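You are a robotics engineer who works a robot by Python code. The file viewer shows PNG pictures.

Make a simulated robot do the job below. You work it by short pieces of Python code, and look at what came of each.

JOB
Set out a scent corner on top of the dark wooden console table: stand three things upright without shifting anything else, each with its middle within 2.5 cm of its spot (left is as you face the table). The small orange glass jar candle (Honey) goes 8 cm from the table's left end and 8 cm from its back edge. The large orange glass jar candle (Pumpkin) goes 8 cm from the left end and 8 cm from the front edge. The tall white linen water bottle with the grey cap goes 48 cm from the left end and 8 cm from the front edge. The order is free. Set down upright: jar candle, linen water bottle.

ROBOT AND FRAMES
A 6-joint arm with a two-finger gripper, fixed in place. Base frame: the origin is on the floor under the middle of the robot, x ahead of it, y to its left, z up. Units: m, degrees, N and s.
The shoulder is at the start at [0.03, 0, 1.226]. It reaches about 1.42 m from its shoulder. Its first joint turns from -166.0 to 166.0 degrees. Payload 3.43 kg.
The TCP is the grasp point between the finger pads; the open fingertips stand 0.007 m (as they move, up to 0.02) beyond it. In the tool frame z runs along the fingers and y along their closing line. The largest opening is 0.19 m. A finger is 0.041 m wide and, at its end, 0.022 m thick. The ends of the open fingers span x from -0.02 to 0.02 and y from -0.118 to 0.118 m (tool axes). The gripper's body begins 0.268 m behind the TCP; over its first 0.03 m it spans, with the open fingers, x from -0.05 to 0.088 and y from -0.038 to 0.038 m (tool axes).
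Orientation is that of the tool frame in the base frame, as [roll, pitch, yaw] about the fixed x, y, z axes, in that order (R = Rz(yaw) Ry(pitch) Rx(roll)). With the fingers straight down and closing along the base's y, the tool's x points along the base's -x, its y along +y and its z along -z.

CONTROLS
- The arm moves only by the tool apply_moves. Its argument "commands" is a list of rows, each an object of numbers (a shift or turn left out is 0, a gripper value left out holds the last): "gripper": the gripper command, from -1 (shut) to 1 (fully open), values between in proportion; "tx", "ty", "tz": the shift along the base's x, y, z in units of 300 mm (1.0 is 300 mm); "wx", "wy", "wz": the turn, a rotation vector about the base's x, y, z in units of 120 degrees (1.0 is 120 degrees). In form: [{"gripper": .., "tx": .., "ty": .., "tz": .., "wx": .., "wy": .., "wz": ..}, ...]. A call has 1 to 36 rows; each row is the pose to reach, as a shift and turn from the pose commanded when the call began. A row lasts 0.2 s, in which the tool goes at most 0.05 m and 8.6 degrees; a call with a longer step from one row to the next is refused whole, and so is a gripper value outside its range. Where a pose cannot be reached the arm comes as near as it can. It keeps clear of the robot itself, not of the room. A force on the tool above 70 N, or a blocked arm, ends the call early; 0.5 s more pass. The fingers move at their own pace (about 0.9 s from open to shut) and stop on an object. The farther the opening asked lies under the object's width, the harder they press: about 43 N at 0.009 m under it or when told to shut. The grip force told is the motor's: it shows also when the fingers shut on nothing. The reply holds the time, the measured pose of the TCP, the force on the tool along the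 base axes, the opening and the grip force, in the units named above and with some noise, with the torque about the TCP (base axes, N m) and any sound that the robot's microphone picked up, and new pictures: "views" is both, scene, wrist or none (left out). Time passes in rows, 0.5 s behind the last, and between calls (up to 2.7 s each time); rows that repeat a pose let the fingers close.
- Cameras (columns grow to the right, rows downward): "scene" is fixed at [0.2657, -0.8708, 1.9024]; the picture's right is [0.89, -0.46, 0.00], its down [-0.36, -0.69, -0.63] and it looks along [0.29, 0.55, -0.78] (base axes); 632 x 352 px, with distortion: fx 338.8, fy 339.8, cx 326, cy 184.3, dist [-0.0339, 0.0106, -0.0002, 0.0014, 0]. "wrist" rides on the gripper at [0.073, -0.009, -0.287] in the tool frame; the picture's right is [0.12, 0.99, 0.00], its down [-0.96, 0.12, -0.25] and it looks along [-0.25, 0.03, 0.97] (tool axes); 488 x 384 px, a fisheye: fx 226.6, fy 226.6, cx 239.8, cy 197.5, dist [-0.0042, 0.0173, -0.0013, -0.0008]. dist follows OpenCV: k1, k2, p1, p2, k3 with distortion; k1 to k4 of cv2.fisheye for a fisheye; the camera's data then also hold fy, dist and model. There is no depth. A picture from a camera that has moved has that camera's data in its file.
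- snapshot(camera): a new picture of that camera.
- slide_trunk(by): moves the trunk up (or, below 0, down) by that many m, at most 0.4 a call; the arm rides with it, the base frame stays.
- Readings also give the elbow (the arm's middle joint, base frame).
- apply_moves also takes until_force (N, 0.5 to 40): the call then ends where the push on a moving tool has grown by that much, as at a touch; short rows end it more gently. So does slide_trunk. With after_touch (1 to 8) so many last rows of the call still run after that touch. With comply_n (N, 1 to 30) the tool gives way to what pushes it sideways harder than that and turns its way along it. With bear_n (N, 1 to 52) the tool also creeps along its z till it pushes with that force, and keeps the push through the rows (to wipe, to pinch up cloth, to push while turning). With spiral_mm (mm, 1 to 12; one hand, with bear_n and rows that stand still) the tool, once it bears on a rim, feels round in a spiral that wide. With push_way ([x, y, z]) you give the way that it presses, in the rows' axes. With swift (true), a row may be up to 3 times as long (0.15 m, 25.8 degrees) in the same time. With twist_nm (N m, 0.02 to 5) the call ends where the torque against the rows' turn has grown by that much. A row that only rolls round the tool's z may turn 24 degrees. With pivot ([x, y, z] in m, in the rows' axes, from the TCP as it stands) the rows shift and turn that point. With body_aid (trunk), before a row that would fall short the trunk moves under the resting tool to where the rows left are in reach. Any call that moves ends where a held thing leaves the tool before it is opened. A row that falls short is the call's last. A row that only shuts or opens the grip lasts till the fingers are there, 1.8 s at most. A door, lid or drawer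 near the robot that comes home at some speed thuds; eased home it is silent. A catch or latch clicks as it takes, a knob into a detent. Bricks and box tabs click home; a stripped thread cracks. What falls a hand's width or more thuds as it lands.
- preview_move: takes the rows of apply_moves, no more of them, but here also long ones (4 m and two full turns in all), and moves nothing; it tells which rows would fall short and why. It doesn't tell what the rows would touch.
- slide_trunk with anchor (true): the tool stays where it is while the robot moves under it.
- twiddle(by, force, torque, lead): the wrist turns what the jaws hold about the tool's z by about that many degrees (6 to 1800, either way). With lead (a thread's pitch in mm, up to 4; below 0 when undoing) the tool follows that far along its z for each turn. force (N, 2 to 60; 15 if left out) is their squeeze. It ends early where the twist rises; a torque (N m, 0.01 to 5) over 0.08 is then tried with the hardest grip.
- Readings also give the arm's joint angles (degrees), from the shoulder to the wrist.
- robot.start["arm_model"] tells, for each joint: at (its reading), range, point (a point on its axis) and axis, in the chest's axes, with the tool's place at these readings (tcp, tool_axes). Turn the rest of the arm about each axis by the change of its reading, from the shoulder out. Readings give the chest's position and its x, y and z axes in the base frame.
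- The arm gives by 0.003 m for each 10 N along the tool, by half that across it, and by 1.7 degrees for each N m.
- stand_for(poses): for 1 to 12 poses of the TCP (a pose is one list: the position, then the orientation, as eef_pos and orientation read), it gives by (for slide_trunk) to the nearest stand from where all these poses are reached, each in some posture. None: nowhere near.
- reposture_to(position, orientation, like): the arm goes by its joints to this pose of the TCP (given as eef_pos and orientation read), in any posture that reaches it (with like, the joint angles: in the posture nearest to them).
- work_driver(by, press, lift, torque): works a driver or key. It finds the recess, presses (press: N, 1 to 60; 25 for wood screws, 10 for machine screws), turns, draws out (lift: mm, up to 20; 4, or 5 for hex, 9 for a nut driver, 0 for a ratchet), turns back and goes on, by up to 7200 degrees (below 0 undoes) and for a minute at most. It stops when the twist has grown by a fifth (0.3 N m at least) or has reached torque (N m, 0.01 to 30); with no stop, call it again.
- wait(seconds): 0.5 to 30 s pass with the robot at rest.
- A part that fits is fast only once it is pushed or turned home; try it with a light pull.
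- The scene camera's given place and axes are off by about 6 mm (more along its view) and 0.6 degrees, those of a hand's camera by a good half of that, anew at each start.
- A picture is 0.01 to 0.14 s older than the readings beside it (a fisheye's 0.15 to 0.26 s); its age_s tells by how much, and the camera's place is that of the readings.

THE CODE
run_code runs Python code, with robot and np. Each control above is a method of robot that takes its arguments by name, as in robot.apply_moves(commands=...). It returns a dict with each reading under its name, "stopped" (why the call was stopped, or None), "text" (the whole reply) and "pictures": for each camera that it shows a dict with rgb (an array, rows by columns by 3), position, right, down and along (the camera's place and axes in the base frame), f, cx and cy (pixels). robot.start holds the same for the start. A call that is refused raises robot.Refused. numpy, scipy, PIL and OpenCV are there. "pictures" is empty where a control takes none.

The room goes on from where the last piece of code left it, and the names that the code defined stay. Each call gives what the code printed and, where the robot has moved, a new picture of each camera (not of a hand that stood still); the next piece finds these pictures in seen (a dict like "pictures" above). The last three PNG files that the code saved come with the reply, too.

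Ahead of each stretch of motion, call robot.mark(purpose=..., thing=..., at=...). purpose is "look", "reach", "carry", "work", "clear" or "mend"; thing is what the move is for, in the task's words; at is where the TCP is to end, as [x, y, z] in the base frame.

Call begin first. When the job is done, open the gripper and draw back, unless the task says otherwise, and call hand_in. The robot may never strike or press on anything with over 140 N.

Request:
begin()

```text
The code runs in /workdir/runs/start0.
time: 0.0
eef_pos: [0.6707, -0.3932, 1.0314]
orientation: [-179.9, -0.1, 180.0]
ft_force: [0.0, -0.7, 0.7]
ft_torque: [-0.01, 0.03, 0.0]
gripper_width: 0.19
gripper_force: 0.0
joint angles: [31.6, 36.2, 0.0, 88.9, 0.0, 54.9, -31.6]
elbow: [0.3491, -0.1936, 1.6591]
trunk travel left (down, up): [-0.203, 0.237]
chest position: [0.0011, 0.0001, 1.2246]
chest axes: [[1.0, -0.0002, -0.0008], [0.0002, 1.0, 0.0001], [0.0008, -0.0001, 1.0]]
at 0 s; pictures: scene, wrist
```

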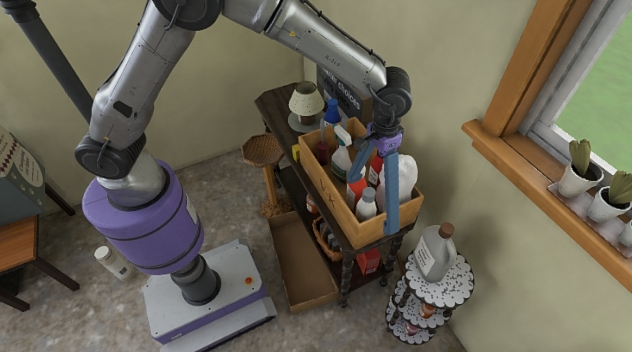

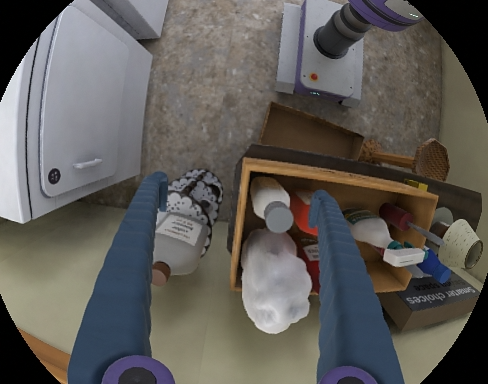

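```python
from PIL import Image
import cv2
print({k:(v if k not in('pictures',) else None) for k,v in robot.start.items()})
P=robot.start['pictures']
for k,v in P.items():
    print(k,{a:b for a,b in v.items() if a!='rgb'})
def save(pic,name,box=None,s=3):
    im=Image.fromarray(pic['rgb'] if isinstance(pic,dict) else pic)
    if box: im=im.crop(box)
    im=im.resize((int(im.width*s),int(im.height*s)),Image.BICUBIC); im.save(name)
save(P['scene'],'a.png',s=2.5)
save(P['scene'],'b.png',(220,50,500,352),4)
save(P['wrist'],'c.png',s=3)
```

```text
{'stopped': None, 'text': 'time: 0.0\neef_pos: [0.6707, -0.3932, 1.0314]\norientation: [-179.9, -0.1, 180.0]\nft_force: [0.0, -0.7, 0.7]\nft_torque: [-0.01, 0.03, 0.0]\ngripper_width: 0.19\ngripper_force: 0.0\njoint angles: [31.6, 36.2, 0.0, 88.9, 0.0, 54.9, -31.6]\nelbow: [0.3491, -0.1936, 1.6591]\ntrunk travel left (down, up): [-0.203, 0.237]\nchest position: [0.0011, 0.0001, 1.2246]\nchest axes: [[1.0, -0.0002, -0.0008], [0.0002, 1.0, 0.0001], [0.0008, -0.0001, 1.0]]', 'time': 0.0, 'eef_pos': [0.6707, -0.3932, 1.0314], 'orientation': [-179.9, -0.1, 180.0], 'ft_force': [0.0, -0.7, 0.7], 'ft_torque': [-0.01, 0.03, 0.0], 'gripper_width': 0.19, 'gripper_force': 0.0, 'joint angles': [31.6, 36.2, 0.0, 88.9, 0.0, 54.9, -31.6], 'elbow': [0.3491, -0.1936, 1.6591], 'trunk travel left (down, up)': [-0.203, 0.237], 'chest position': [0.0011, 0.0001, 1.2246], 'chest axes': [[1.0, -0.0002, -0.0008], [0.0002, 1.0, 0.0001], [0.0008, -0.0001, 1.0]], 'pictures': None, 'arm_model': {'at': [31.6, 36.21, 0.0, 88.88, 0.0, 54.91, -31.59], 'range': [[-164.0, 164.0], [-84.0, 118.0], [0.0, 0.0], [2.0, 147.0], [-164.0, 164.0], [-115.0, 115.0], [-172.0, 172.0]], 'point': [[0.0291, 0.0001, -0.1765], [0.029, 0.0001, 0.0015], [0.1149, -0.0529, 0.1396], [0.3464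, -0.1953, 0.4351], [0.4643, -0.2679, 0.3929], [0.6683, -0.3933, 0.225], [0.6683, -0.3933, 0.155]], 'axis': [[0.0008, -0.0001, -1.0], [0.5239, 0.8518, 0.0004], [0.0, 0.0, 0.0], [0.5239, 0.8518, 0.0004], [0.6974, -0.4287, -0.5743], [0.5239, 0.8518, 0.0003], [0.0008, -0.0001, -1.0]], 'slides': [False, False, False, False, False, False, False], 'tcp': [0.6686, -0.3933, -0.19], 'tool_axes': [[-1.0, 0.0, -0.0008], [0.0, 1.0, -0.0001], [0.0008, -0.0001, -1.0]]}}
scene {'position': array([ 0.2657, -0.8708,  1.9024]), 'right': array([ 0.8859, -0.4639,  0.    ]), 'down': array([-0.362 , -0.6914, -0.6252]), 'along': array([ 0.29  ,  0.5539, -0.7804]), 'f': 338.8, 'cx': 326.0, 'cy': 184.3, 'fy': 339.8, 'dist': array([-0.0339,  0.0106, -0.0002,  0.0014,  0.    ]), 'model': 'radial', 'age_s': 0.079}
wrist {'position': array([ 0.5986, -0.404 ,  1.3181]), 'right': array([-1.192e-01,  9.929e-01,  9.000e-04]), 'down': array([0.9623, 0.1153, 0.2463]), 'along': array([ 0.2444,  0.0302, -0.9692]), 'f': 226.6, 'cx': 239.8, 'cy': 197.5, 'fy': 226.6, 'dist': array([-0.0042,  0.0173, -0.0013, -0.0008]), 'model': 'fisheye', 'age_s': 0.26}
at 0 s; pictures: a.png, b.png, c.png
```

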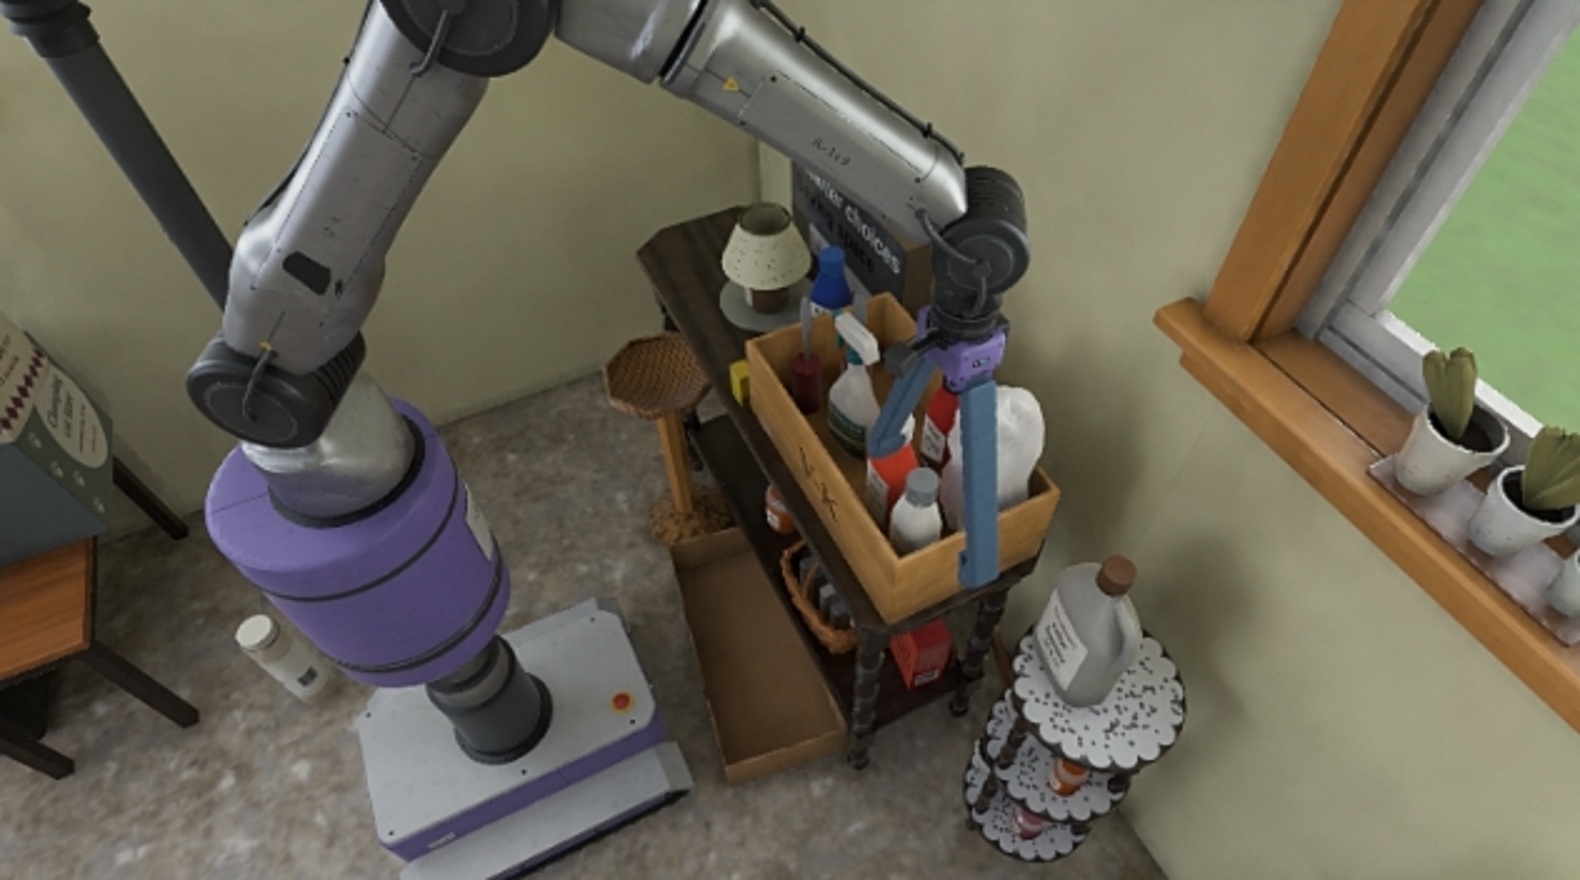

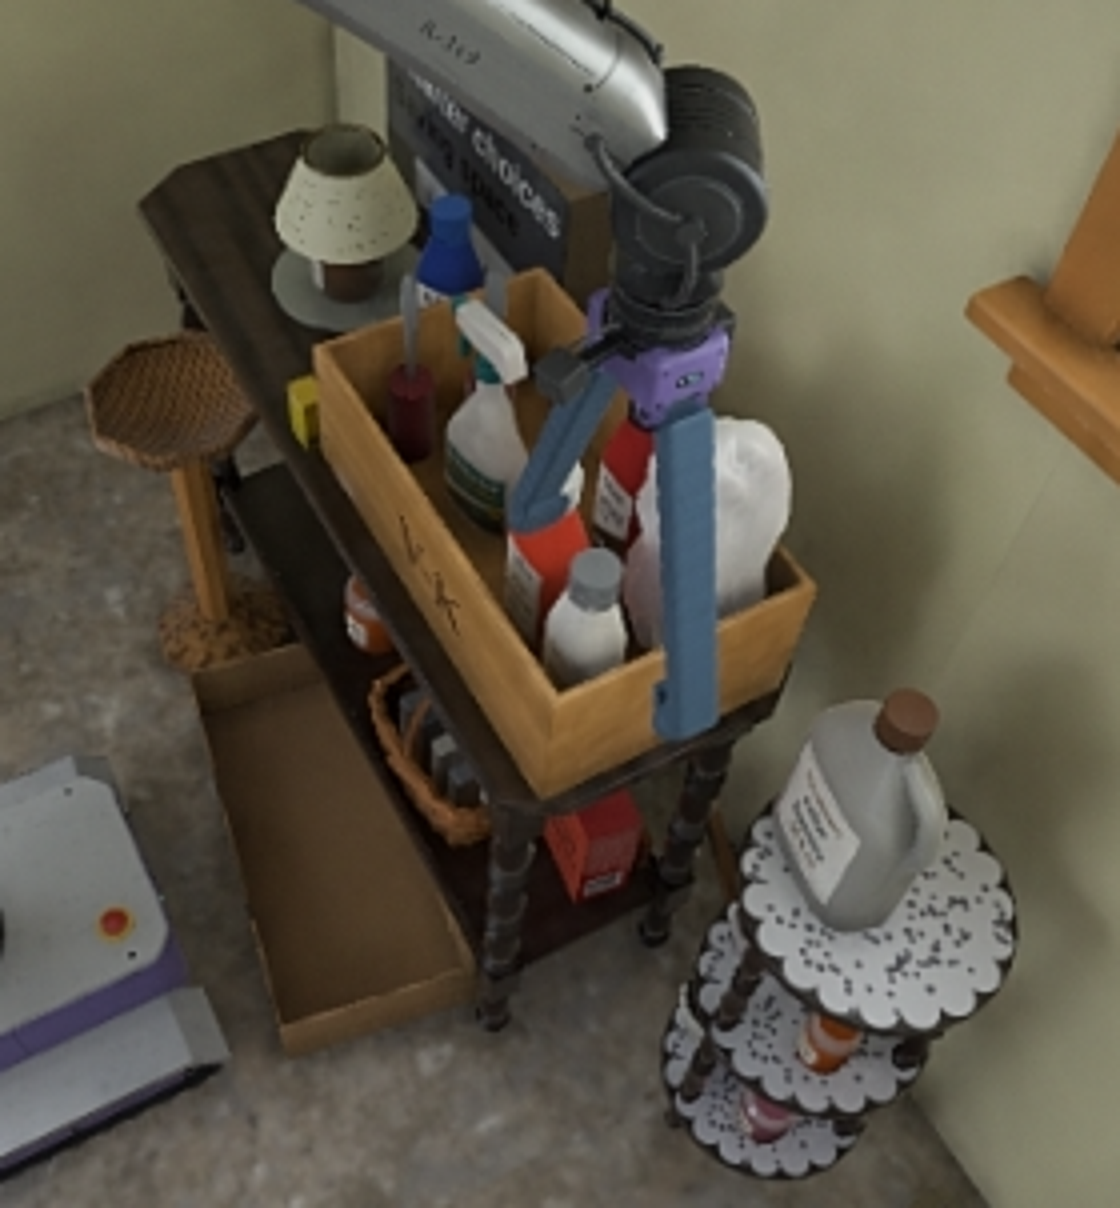

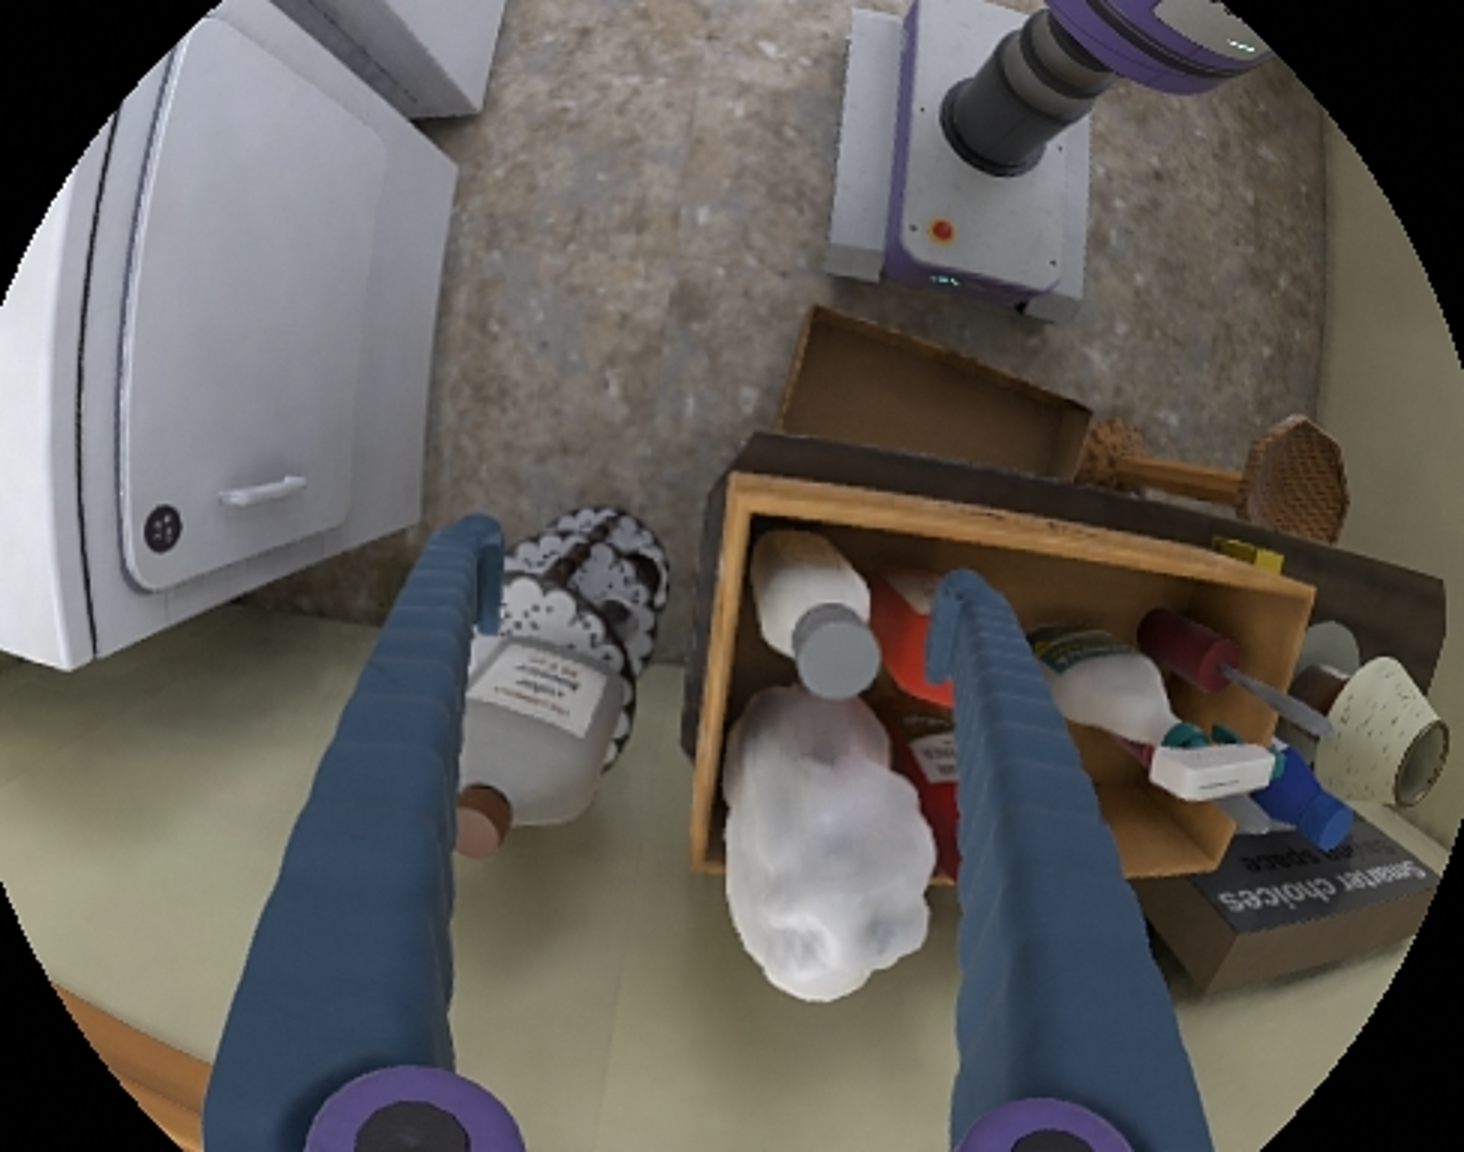

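```python
from scipy.spatial.transform import Rotation as Rot
def K(p): return np.array([[p['f'],0,p['cx']],[0,p['fy'],p['cy']],[0,0,1.]])
def Rc(p): return np.array([p['right'],p['down'],p['along']]).T
def ray(p,u,v):
    pt=np.array([[[u,v]]],float)
    if p['model']=='fisheye':
        x=(u-p['cx'])/p['f']; y=(v-p['cy'])/p['fy']; td=np.hypot(x,y); k=p['dist']; t=td
        for i in range(20):
            t=td/(1+k[0]*t**2+k[1]*t**4+k[2]*t**6+k[3]*t**8)
        d=np.array([np.sin(t)*x/max(td,1e-9),np.sin(t)*y/max(td,1e-9),np.cos(t)])
    else:
        n=cv2.undistortPoints(pt,K(p),np.array(p['dist']))[0,0]; d=np.array([n[0],n[1],1.])
    d=Rc(p)@d
    return np.array(p['position'],float),d/np.linalg.norm(d)
def proj(p,X):
    X=np.atleast_2d(np.array(X,float)); c=(X-p['position'])@Rc(p)
    if p['model']=='fisheye':
        r=np.hypot(c[:,0],c[:,1]); t=np.arctan2(r,c[:,2]); k=p['dist']
        td=t*(1+k[0]*t**2+k[1]*t**4+k[2]*t**6+k[3]*t**8)
        return np.c_[p['cx']+p['f']*td*c[:,0]/np.maximum(r,1e-9),p['cy']+p['fy']*td*c[:,1]/np.maximum(r,1e-9)]
    return cv2.projectPoints(c,np.zeros(3),np.zeros(3),K(p),np.array(p['dist']))[0][:,0]
def onz(p,u,v,z):
    o,d=ray(p,u,v); return o+d*(z-o[2])/d[2]
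def tri(*obs):
    A=np.zeros((3,3));b=np.zeros(3);L=[]
    for p,u,v in obs:
        o,d=ray(p,u,v); M=np.eye(3)-np.outer(d,d); A+=M; b+=M@o; L.append((o,M))
    X=np.linalg.solve(A,b)
    return X.round(4),[round(float(np.linalg.norm(M@(X-o))),4) for o,M in L]
np.set_printoptions(suppress=True,precision=4)
S0=P['scene'];W0=P['wrist']
def sb(x,y): return (S0,220+(x+.5)/4-.5,50+(y+.5)/4-.5)
def sa(x,y): return (S0,(x+.5)/2.5-.5,(y+.5)/2.5-.5)
def wc(x,y): return (W0,(x+.5)/3-.5,(y+.5)/3-.5)
print('estop',tri(sa(621,702),wc(941,230)))
print('grey cap',tri(sb(596,568),wc(838,657)))
print('brown cap',tri(sb(909,712),wc(473,830)))
print('blue cap',tri(sb(451,207),wc(1333,828)))
print('crate FR',tri(sb(556,698),wc(733,475)))
print('crate FL',tri(sb(315,346),wc(1315,587)))
print('crate BR',tri(sb(816,585),wc(692,872)))
print('crate BL',tri(sb(540,268),wc(1220,868)))
print('lamp top',tri(sb(344,149),wc(1422,767)))
print('table FL',tri(sb(139,205),wc(1443,580)))
print('table FR',tri(sb(497,803),wc(755,432)))
print('box corner',tri(sb(281,1025),wc(815,305)))
# average scene frames for lower noise
def avg(cam,n=8):
    ps=[robot.snapshot(camera=cam)['pictures'][cam] for i in range(n)]
    q=dict(ps[-1]); q['rgb']=np.mean([p['rgb'] for p in ps],0).round().astype(np.uint8); return q
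S0=avg('scene');W0=avg('wrist')
def gam(p,g=0.6): return (255*(p['rgb']/255.)**g).astype(np.uint8)
save(gam(S0),'a.png',(370,240,490,352),9)
save(gam(S0),'b.png',(265,150,395,320),7)
save(gam(S0),'c.png',(235,60,365,190),8)
```

```text
estop (array([ 0.238 , -0.099 ,  0.2998]), [0.0049, 0.0049])
grey cap (array([ 0.6992, -0.3377,  1.023 ]), [0.0025, 0.0025])
brown cap (array([ 0.8823, -0.5402,  0.948 ]), [0.0045, 0.0045])
blue cap (array([0.8539, 0.204 , 0.9554]), [0.0069, 0.0069])
crate FR (array([ 0.6282, -0.3967,  0.9622]), [0.0049, 0.0049])
crate FL (array([0.6392, 0.0916, 0.9276]), [0.0079, 0.0079])
crate BR (array([ 0.9153, -0.3861,  0.9172]), [0.0049, 0.0049])
crate BL (array([0.9433, 0.1511, 0.876 ]), [0.006, 0.006])
lamp top (array([0.8029, 0.3758, 0.9385]), [0.0081, 0.0081])
table FL (array([0.608 , 0.6254, 0.754 ]), [0.0097, 0.0097])
table FR (array([ 0.6008, -0.3749,  0.7685]), [0.0006, 0.0006])
box corner (array([ 0.3774, -0.2712,  0.1979]), [0.0031, 0.0031])
at 0 s; pictures: a.png, b.png, c.png
```

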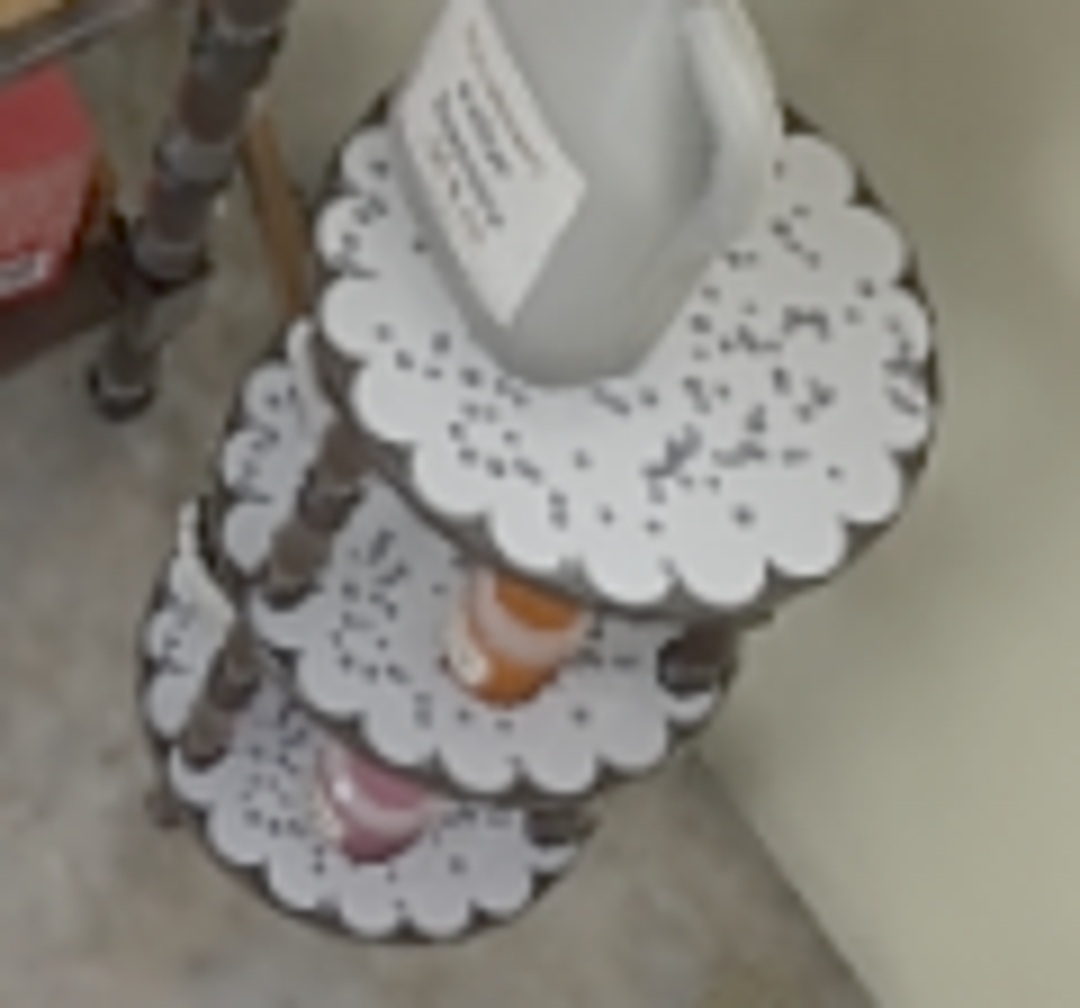

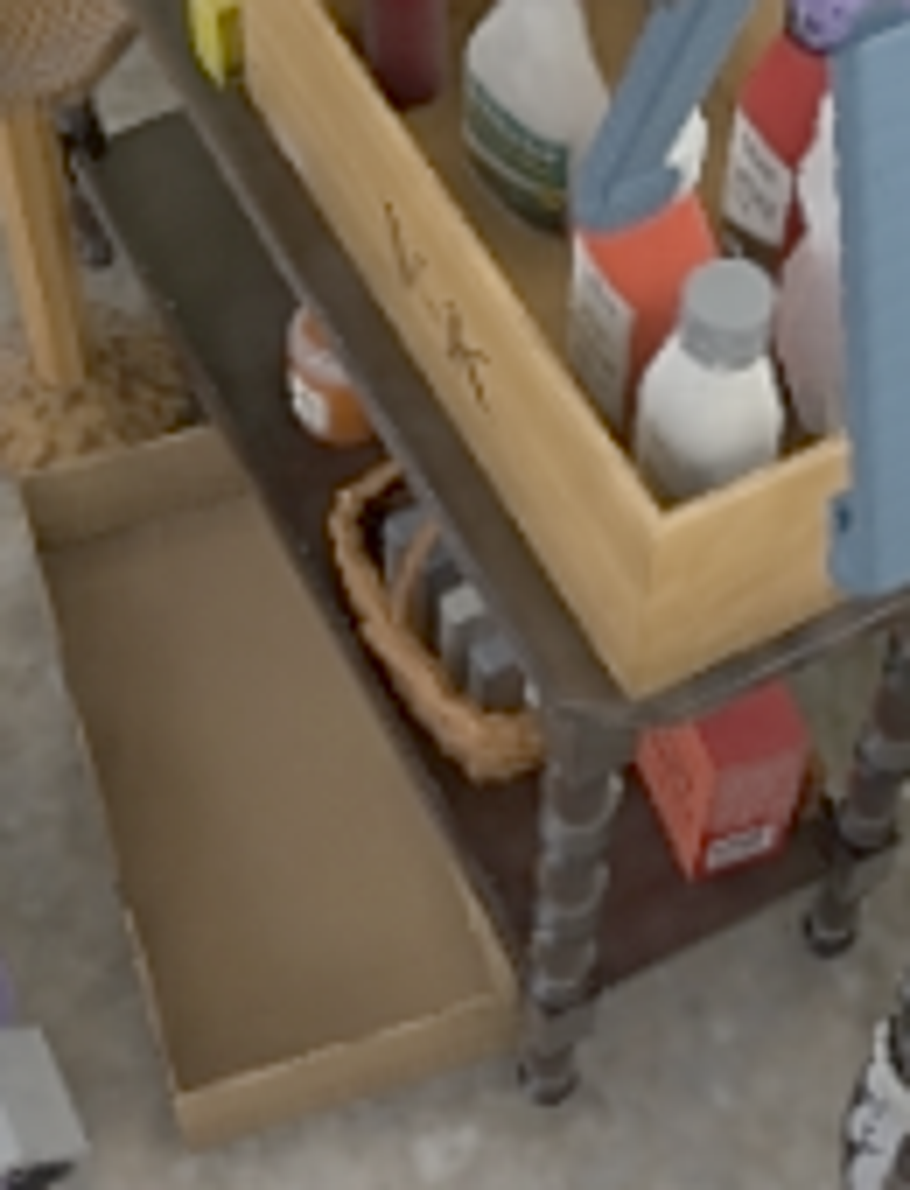

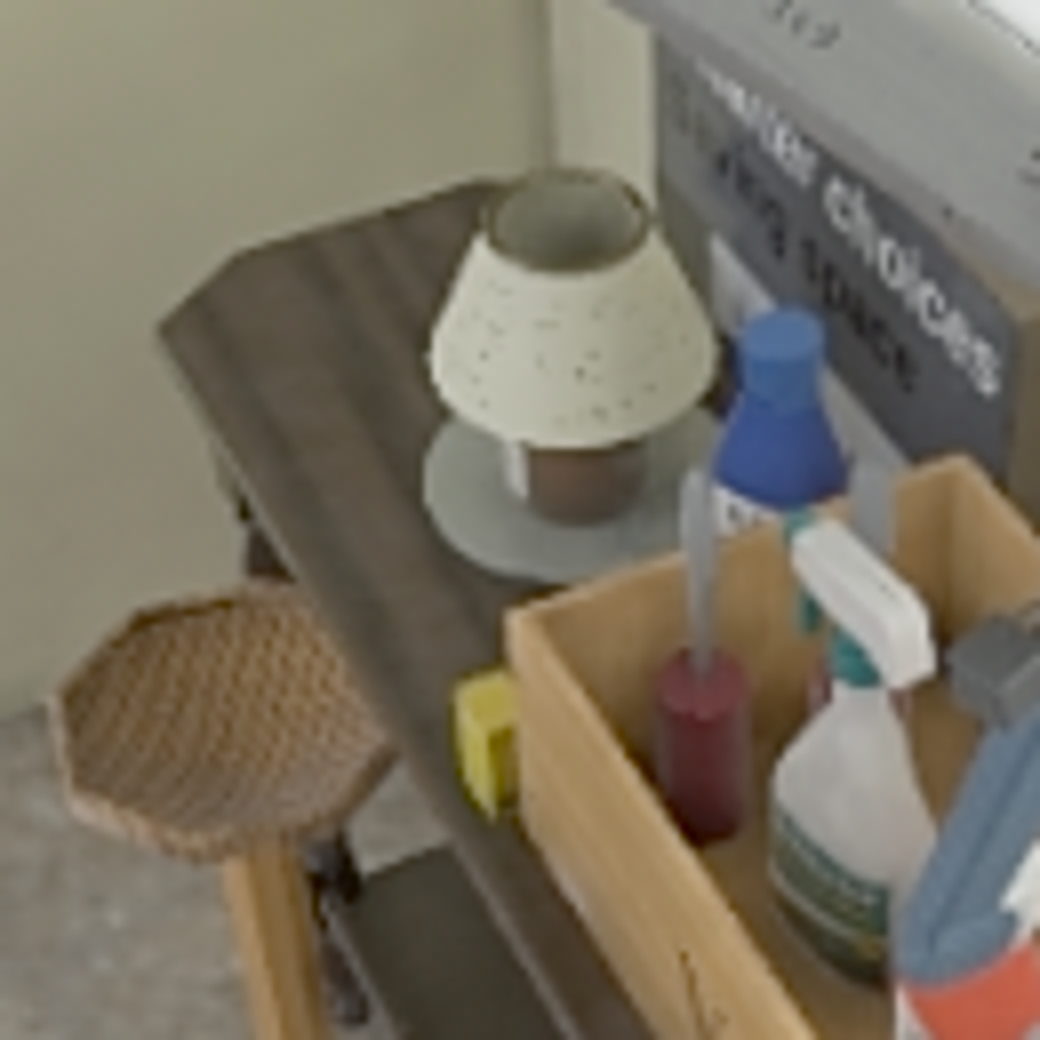

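```python
save(gam(S0,0.8),'a.png',(80,230,150,295),12)
save(gam(W0,0.8),'b.png',(130,150,370,290),6)
for z in (1.0,1.01,1.02,1.03,1.04): print(onz(*wc(838,657),z), onz(*sb(596,568),z))
print(proj(W0,[[0.6707,-0.3932-0.095,1.0244],[0.6707,-0.3932+0.095,1.0244],[0.6907,-0.3932-0.095,1.0244],[0.6907,-0.3932+0.095,1.0244],[0.6507,-0.3932-0.095,1.0244],[0.6507,-0.3932+0.095,1.0244]])*6-[130*6-2.5,150*6-2.5])
print('leg FR',onz(*sb(492,1020),0),'leg BR',onz(*sb(653,935),0),'leg FL',onz(*sb(235,545),0))
```

```text
[ 0.7044 -0.3316  1.    ] [ 0.7132 -0.3245  1.    ]
[ 0.7011 -0.3339  1.01  ] [ 0.7082 -0.3305  1.01  ]
[ 0.6978 -0.3362  1.02  ] [ 0.7032 -0.3366  1.02  ]
[ 0.6944 -0.3385  1.03  ] [ 0.6983 -0.3426  1.03  ]
[ 0.6911 -0.3407  1.04  ] [ 0.6933 -0.3487  1.04  ]
[[ 254.8065  231.8209]
 [1075.8457  327.3309]
 [ 251.0751  315.9654]
 [1059.24    408.3515]
 [ 259.7242  145.2372]
 [1091.8937  243.8015]]
leg FR [ 0.6542 -0.3296  0.    ] leg BR [ 0.9236 -0.3306  0.    ] leg FL [0.6631 0.6252 0.    ]
at 0 s; pictures: a.png, b.png
```

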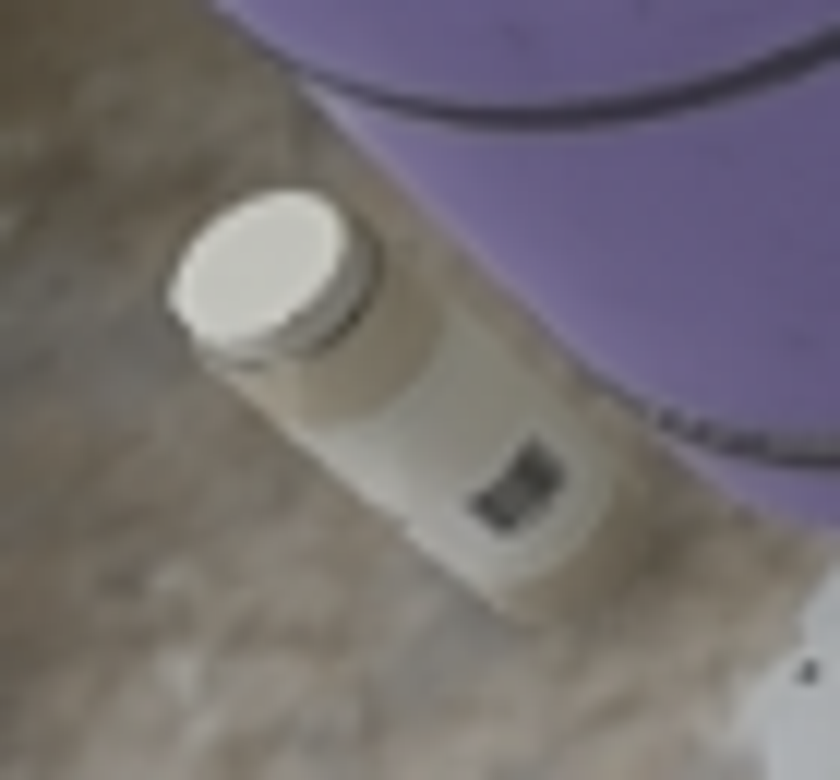

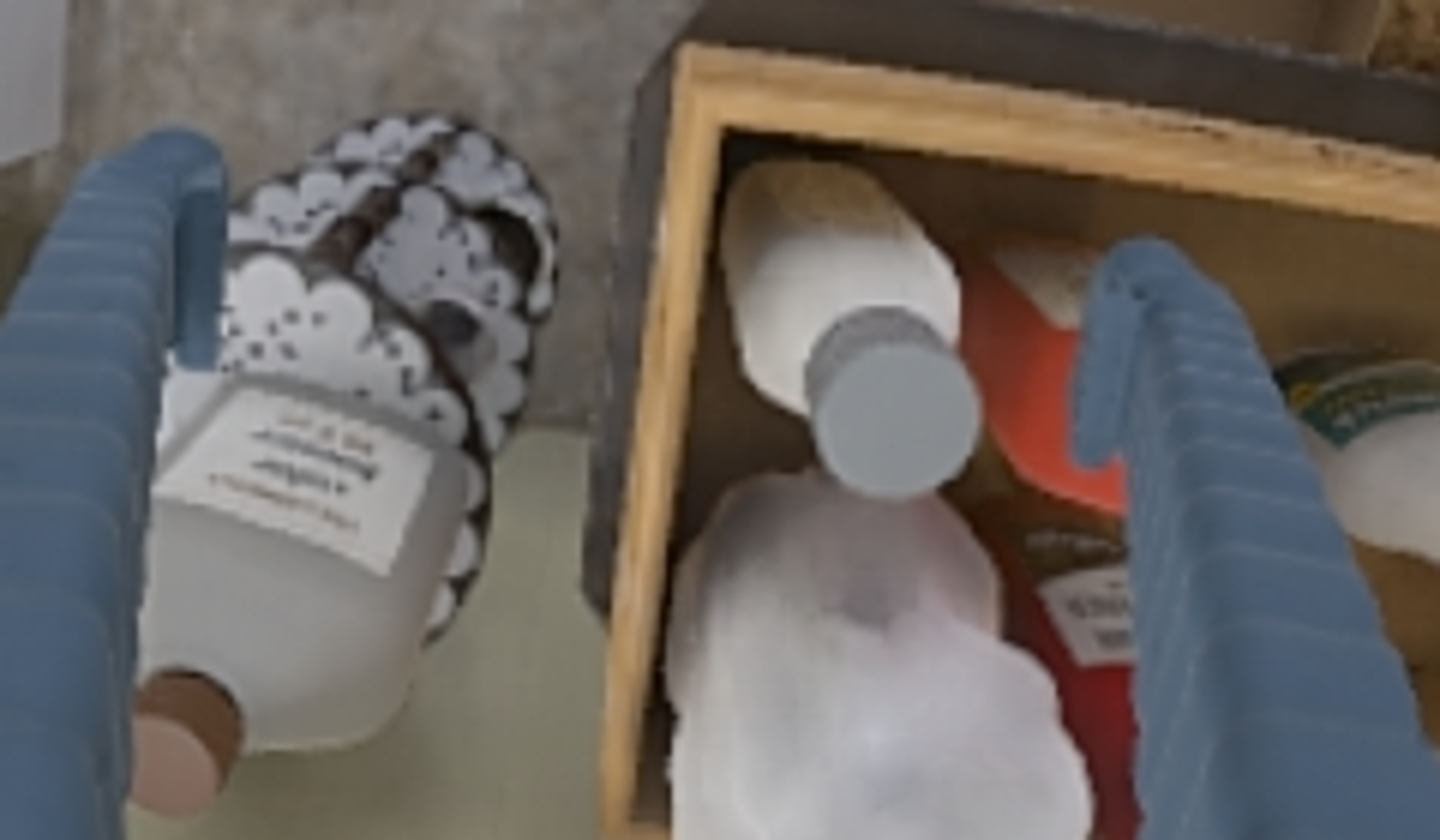

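```python
from scipy.spatial.transform import Slerp
from scipy.interpolate import CubicSpline
DOWN=Rot.from_euler('xyz',[180,0,180],degrees=True)
st={'p':np.array(robot.start['eef_pos']),'R':Rot.from_euler('xyz',robot.start['orientation'],degrees=True),'g':0.19,'last':robot.start}
def g2c(w): return float(np.clip(w/0.095-1,-1,1))
def plan(wps,v=0.035,w=6.0,blend=0.04,start=None):
    """wps: list of (pos,Rot or None,opening or None) -> eased samples along a path with rounded corners"""
    s0=start or st
    Ps=[s0['p']];Rs=[s0['R']];Gs=[s0['g']]
    for p,R,g in wps:
        Ps.append(np.array(p,float));Rs.append(R if R is not None else Rs[-1]);Gs.append(g if g is not None else Gs[-1])
    L=[max(np.linalg.norm(Ps[i+1]-Ps[i])/v,np.degrees((Rs[i+1]*Rs[i].inv()).magnitude())/w,1e-3) for i in range(len(wps))]
    T=np.r_[0,np.cumsum(L)];tot=T[-1]
    sl=Slerp(T,Rot.concatenate(Rs));Ps=np.array(Ps)
    def at(t):
        h=min(blend/v,t,tot-t); ts=np.clip(t+np.linspace(-h,h,15),0,tot)
        p=np.array([np.interp(ts,T,Ps[:,k]).mean() for k in range(3)])
        return p,sl(ts).mean(),float(np.interp(t,T,Gs))
    n=2
    while True:
        sp=np.array([min(1,(i+1)/3,(n-i)/3) for i in range(n)])
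        if sp.sum()>=tot: break
        n+=1
    return [at(min(t,tot)) for t in np.cumsum(sp)/sp.sum()*tot]
def rows(smp):
    out=[]
    for p,R,g in smp:
        d=(p-st['p'])/0.3; r=(R*st['R'].inv()).as_rotvec(degrees=True)/120
        out.append(dict(gripper=g2c(g),tx=float(d[0]),ty=float(d[1]),tz=float(d[2]),wx=float(r[0]),wy=float(r[1]),wz=float(r[2])))
    return out
def sync(r):
    st['p']=np.array(r['eef_pos']);st['R']=Rot.from_euler('xyz',r['orientation'],degrees=True);st['last']=r
def run(smp,**kw):
    assert len(smp)<=36,len(smp)
    r=robot.apply_moves(commands=rows(smp),**kw)
    st['last']=r; st['g']=smp[-1][2]
    if r['stopped']: sync(r)
    else: st['p'],st['R']=smp[-1][0],smp[-1][1]
    print(r['text']); print('stopped:',r['stopped'],'cmd',st['p'])
    return r
def grip(w): return run([(st['p'],st['R'],w)])
robot.mark(purpose='reach',thing='linen water bottle',at=[0.698,-0.335,1.01])
r=run(plan([([0.697,-0.335,1.048],DOWN,0.075)],v=0.02))
W1=avg('wrist',4);S1=avg('scene',4)
save(gam(W1,0.8),'a.png',(130,150,370,290),6)
save(gam(S1,0.8),'b.png',(320,140,430,250),9)
```

```text
time: 2.4
eef_pos: [0.6954, -0.3357, 1.0507]
orientation: [179.7, 0.1, 180.0]
ft_force: [0.3, -1.4, 0.0]
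ft_torque: [-0.01, 0.01, -0.01]
gripper_width: 0.0751
gripper_force: 0.1
joint angles: [27.0, 34.8, 0.0, 88.9, 0.4, 56.3, -27.2]
elbow: [0.3545, -0.1645, 1.6687]
joints allow a turn about the tool's z of: [200.0, -140.0]
trunk travel left (down, up): [-0.203, 0.237]
chest position: [0.0009, 0.0002, 1.2246]
chest axes: [[1.0, -0.0002, -0.0006], [0.0002, 1.0, -0.0001], [0.0006, 0.0001, 1.0]]
stopped: None cmd [ 0.697 -0.335  1.048]
at 2 s; pictures: scene, wrist, a.png, b.png
```

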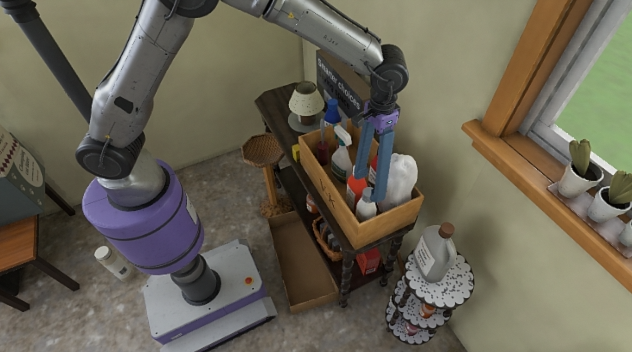

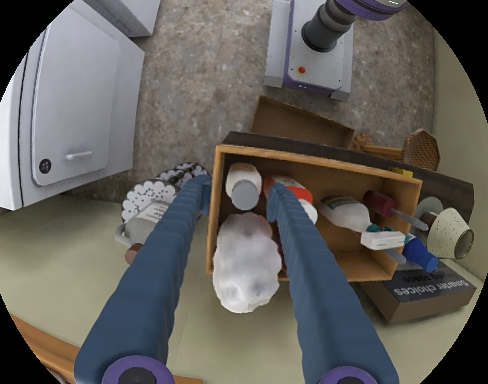

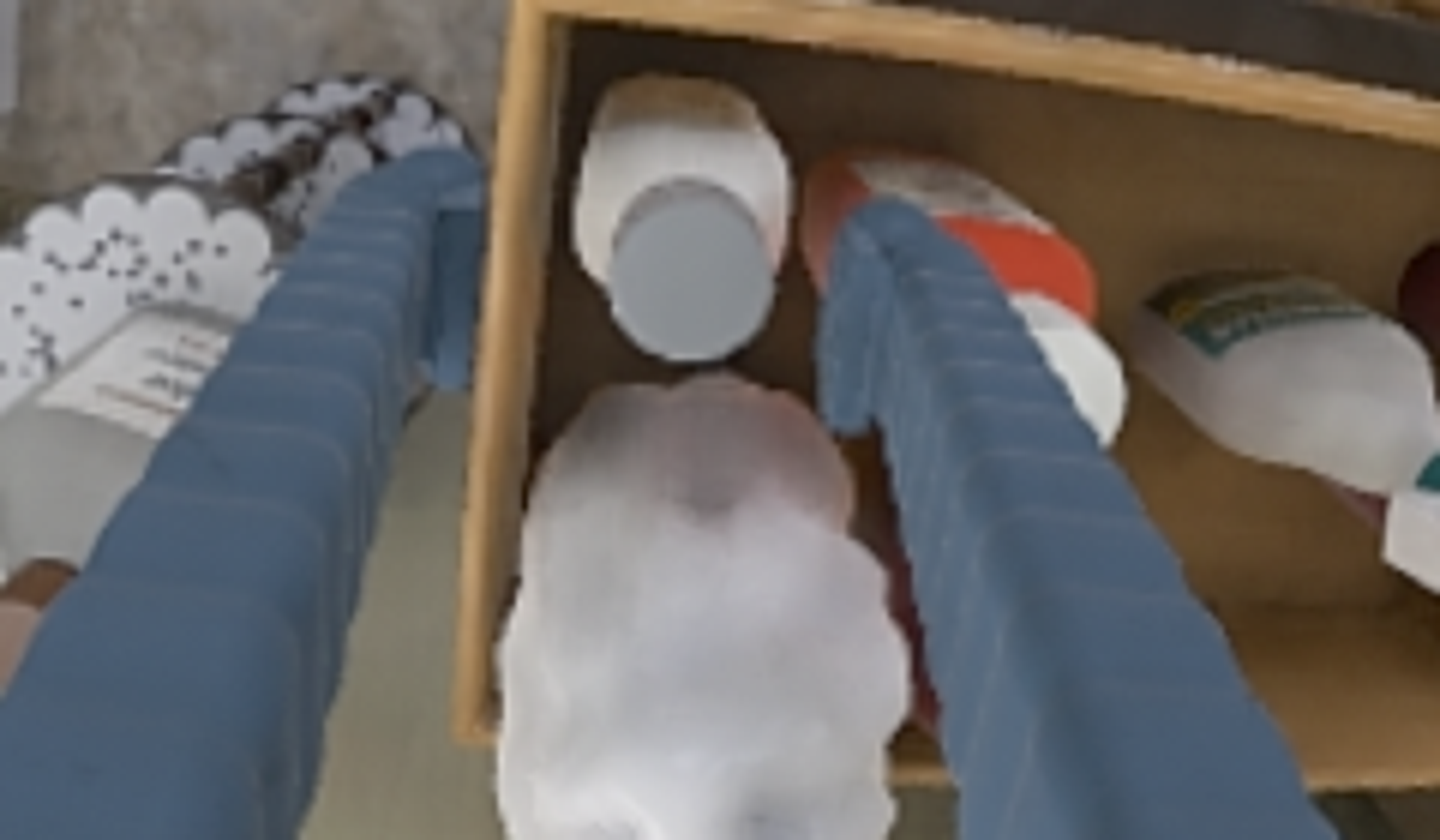

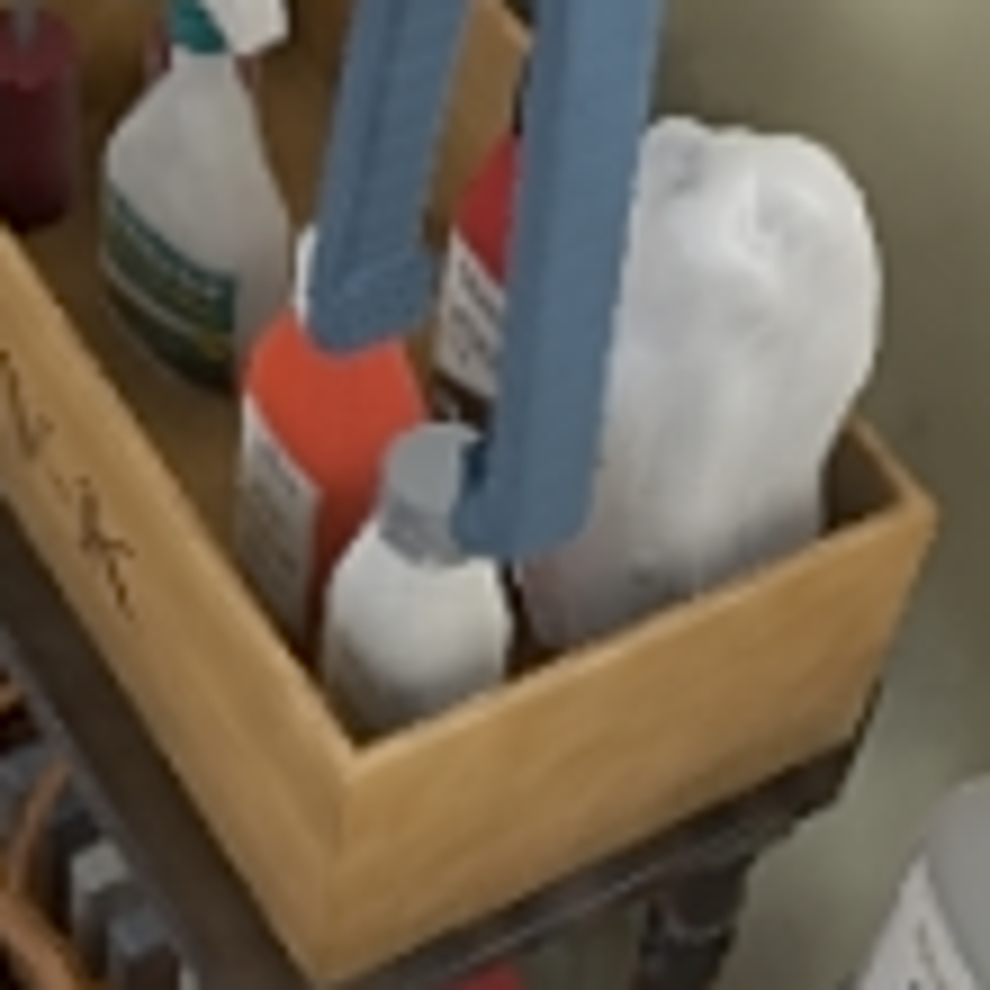

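```python
def c(p,x,y,x0=0,y0=0,s=3): return (p,x0+(x+.5)/s-.5,y0+(y+.5)/s-.5)
a0=c(W0,896,419,130,150,6);a1=c(W1,692,280,130,150,6)
print(tri(a0,a1),tri(a0,a1,sb(596,568)))
print({a:b for a,b in W0.items() if a!='rgb'});print({a:b for a,b in W1.items() if a!='rgb'})
e=np.array(r['eef_pos'])
for dz in (0,-0.018):
  print((proj(W1,[e+[0,-.0375,dz],e+[0,.0375,dz],e+[0,0,dz]])+.5-[130,150])*6)
  print((proj(S1,[e+[0,-.0375,dz],e+[0,.0375,dz],e+[0,0,dz]])+.5-[320,140])*9)
print('crate BR',tri(wc(692,872),c(W1,455,742,130,150,6)))
save(gam(W1,0.7),'a.png',s=3)
save(gam(W1,0.6),'b.png',(350,110,488,340),6)
```

```text
(array([ 0.7124, -0.3262,  0.9777]), [0.0007, 0.0007]) (array([ 0.705 , -0.3306,  1.009 ]), [0.0036, 0.0031, 0.0033])
{'position': array([ 0.5986, -0.404 ,  1.3181]), 'right': array([-0.1192,  0.9929,  0.0009]), 'down': array([0.9623, 0.1153, 0.2463]), 'along': array([ 0.2444,  0.0302, -0.9692]), 'f': 226.6, 'cx': 239.8, 'cy': 197.5, 'fy': 226.6, 'dist': array([-0.0042,  0.0173, -0.0013, -0.0008]), 'model': 'fisheye', 'age_s': 0.26}
{'position': array([ 0.6235, -0.3467,  1.3361]), 'right': array([-0.1174,  0.9931,  0.0056]), 'down': array([0.9619, 0.1123, 0.2493]), 'along': array([ 0.2468,  0.0346, -0.9684]), 'f': 226.6, 'cx': 239.8, 'cy': 197.5, 'fy': 226.6, 'dist': array([-0.0042,  0.0173, -0.0013, -0.0008]), 'model': 'fisheye', 'age_s': 0.239}
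[[494.0988 265.0954]
 [836.0581 303.8002]
 [665.8847 284.5177]]
[[487.4838 497.6137]
 [375.5627 350.7803]
 [430.4667 422.8024]]
[[503.0194 246.83  ]
 [826.035  283.5493]
 [665.2168 265.1559]]
[[481.8939 528.2696]
 [371.5892 382.1501]
 [425.7143 453.8417]]
crate BR (array([ 0.9124, -0.387 ,  0.9131]), [0.0, 0.0])
at 2 s; pictures: a.png, b.png
```

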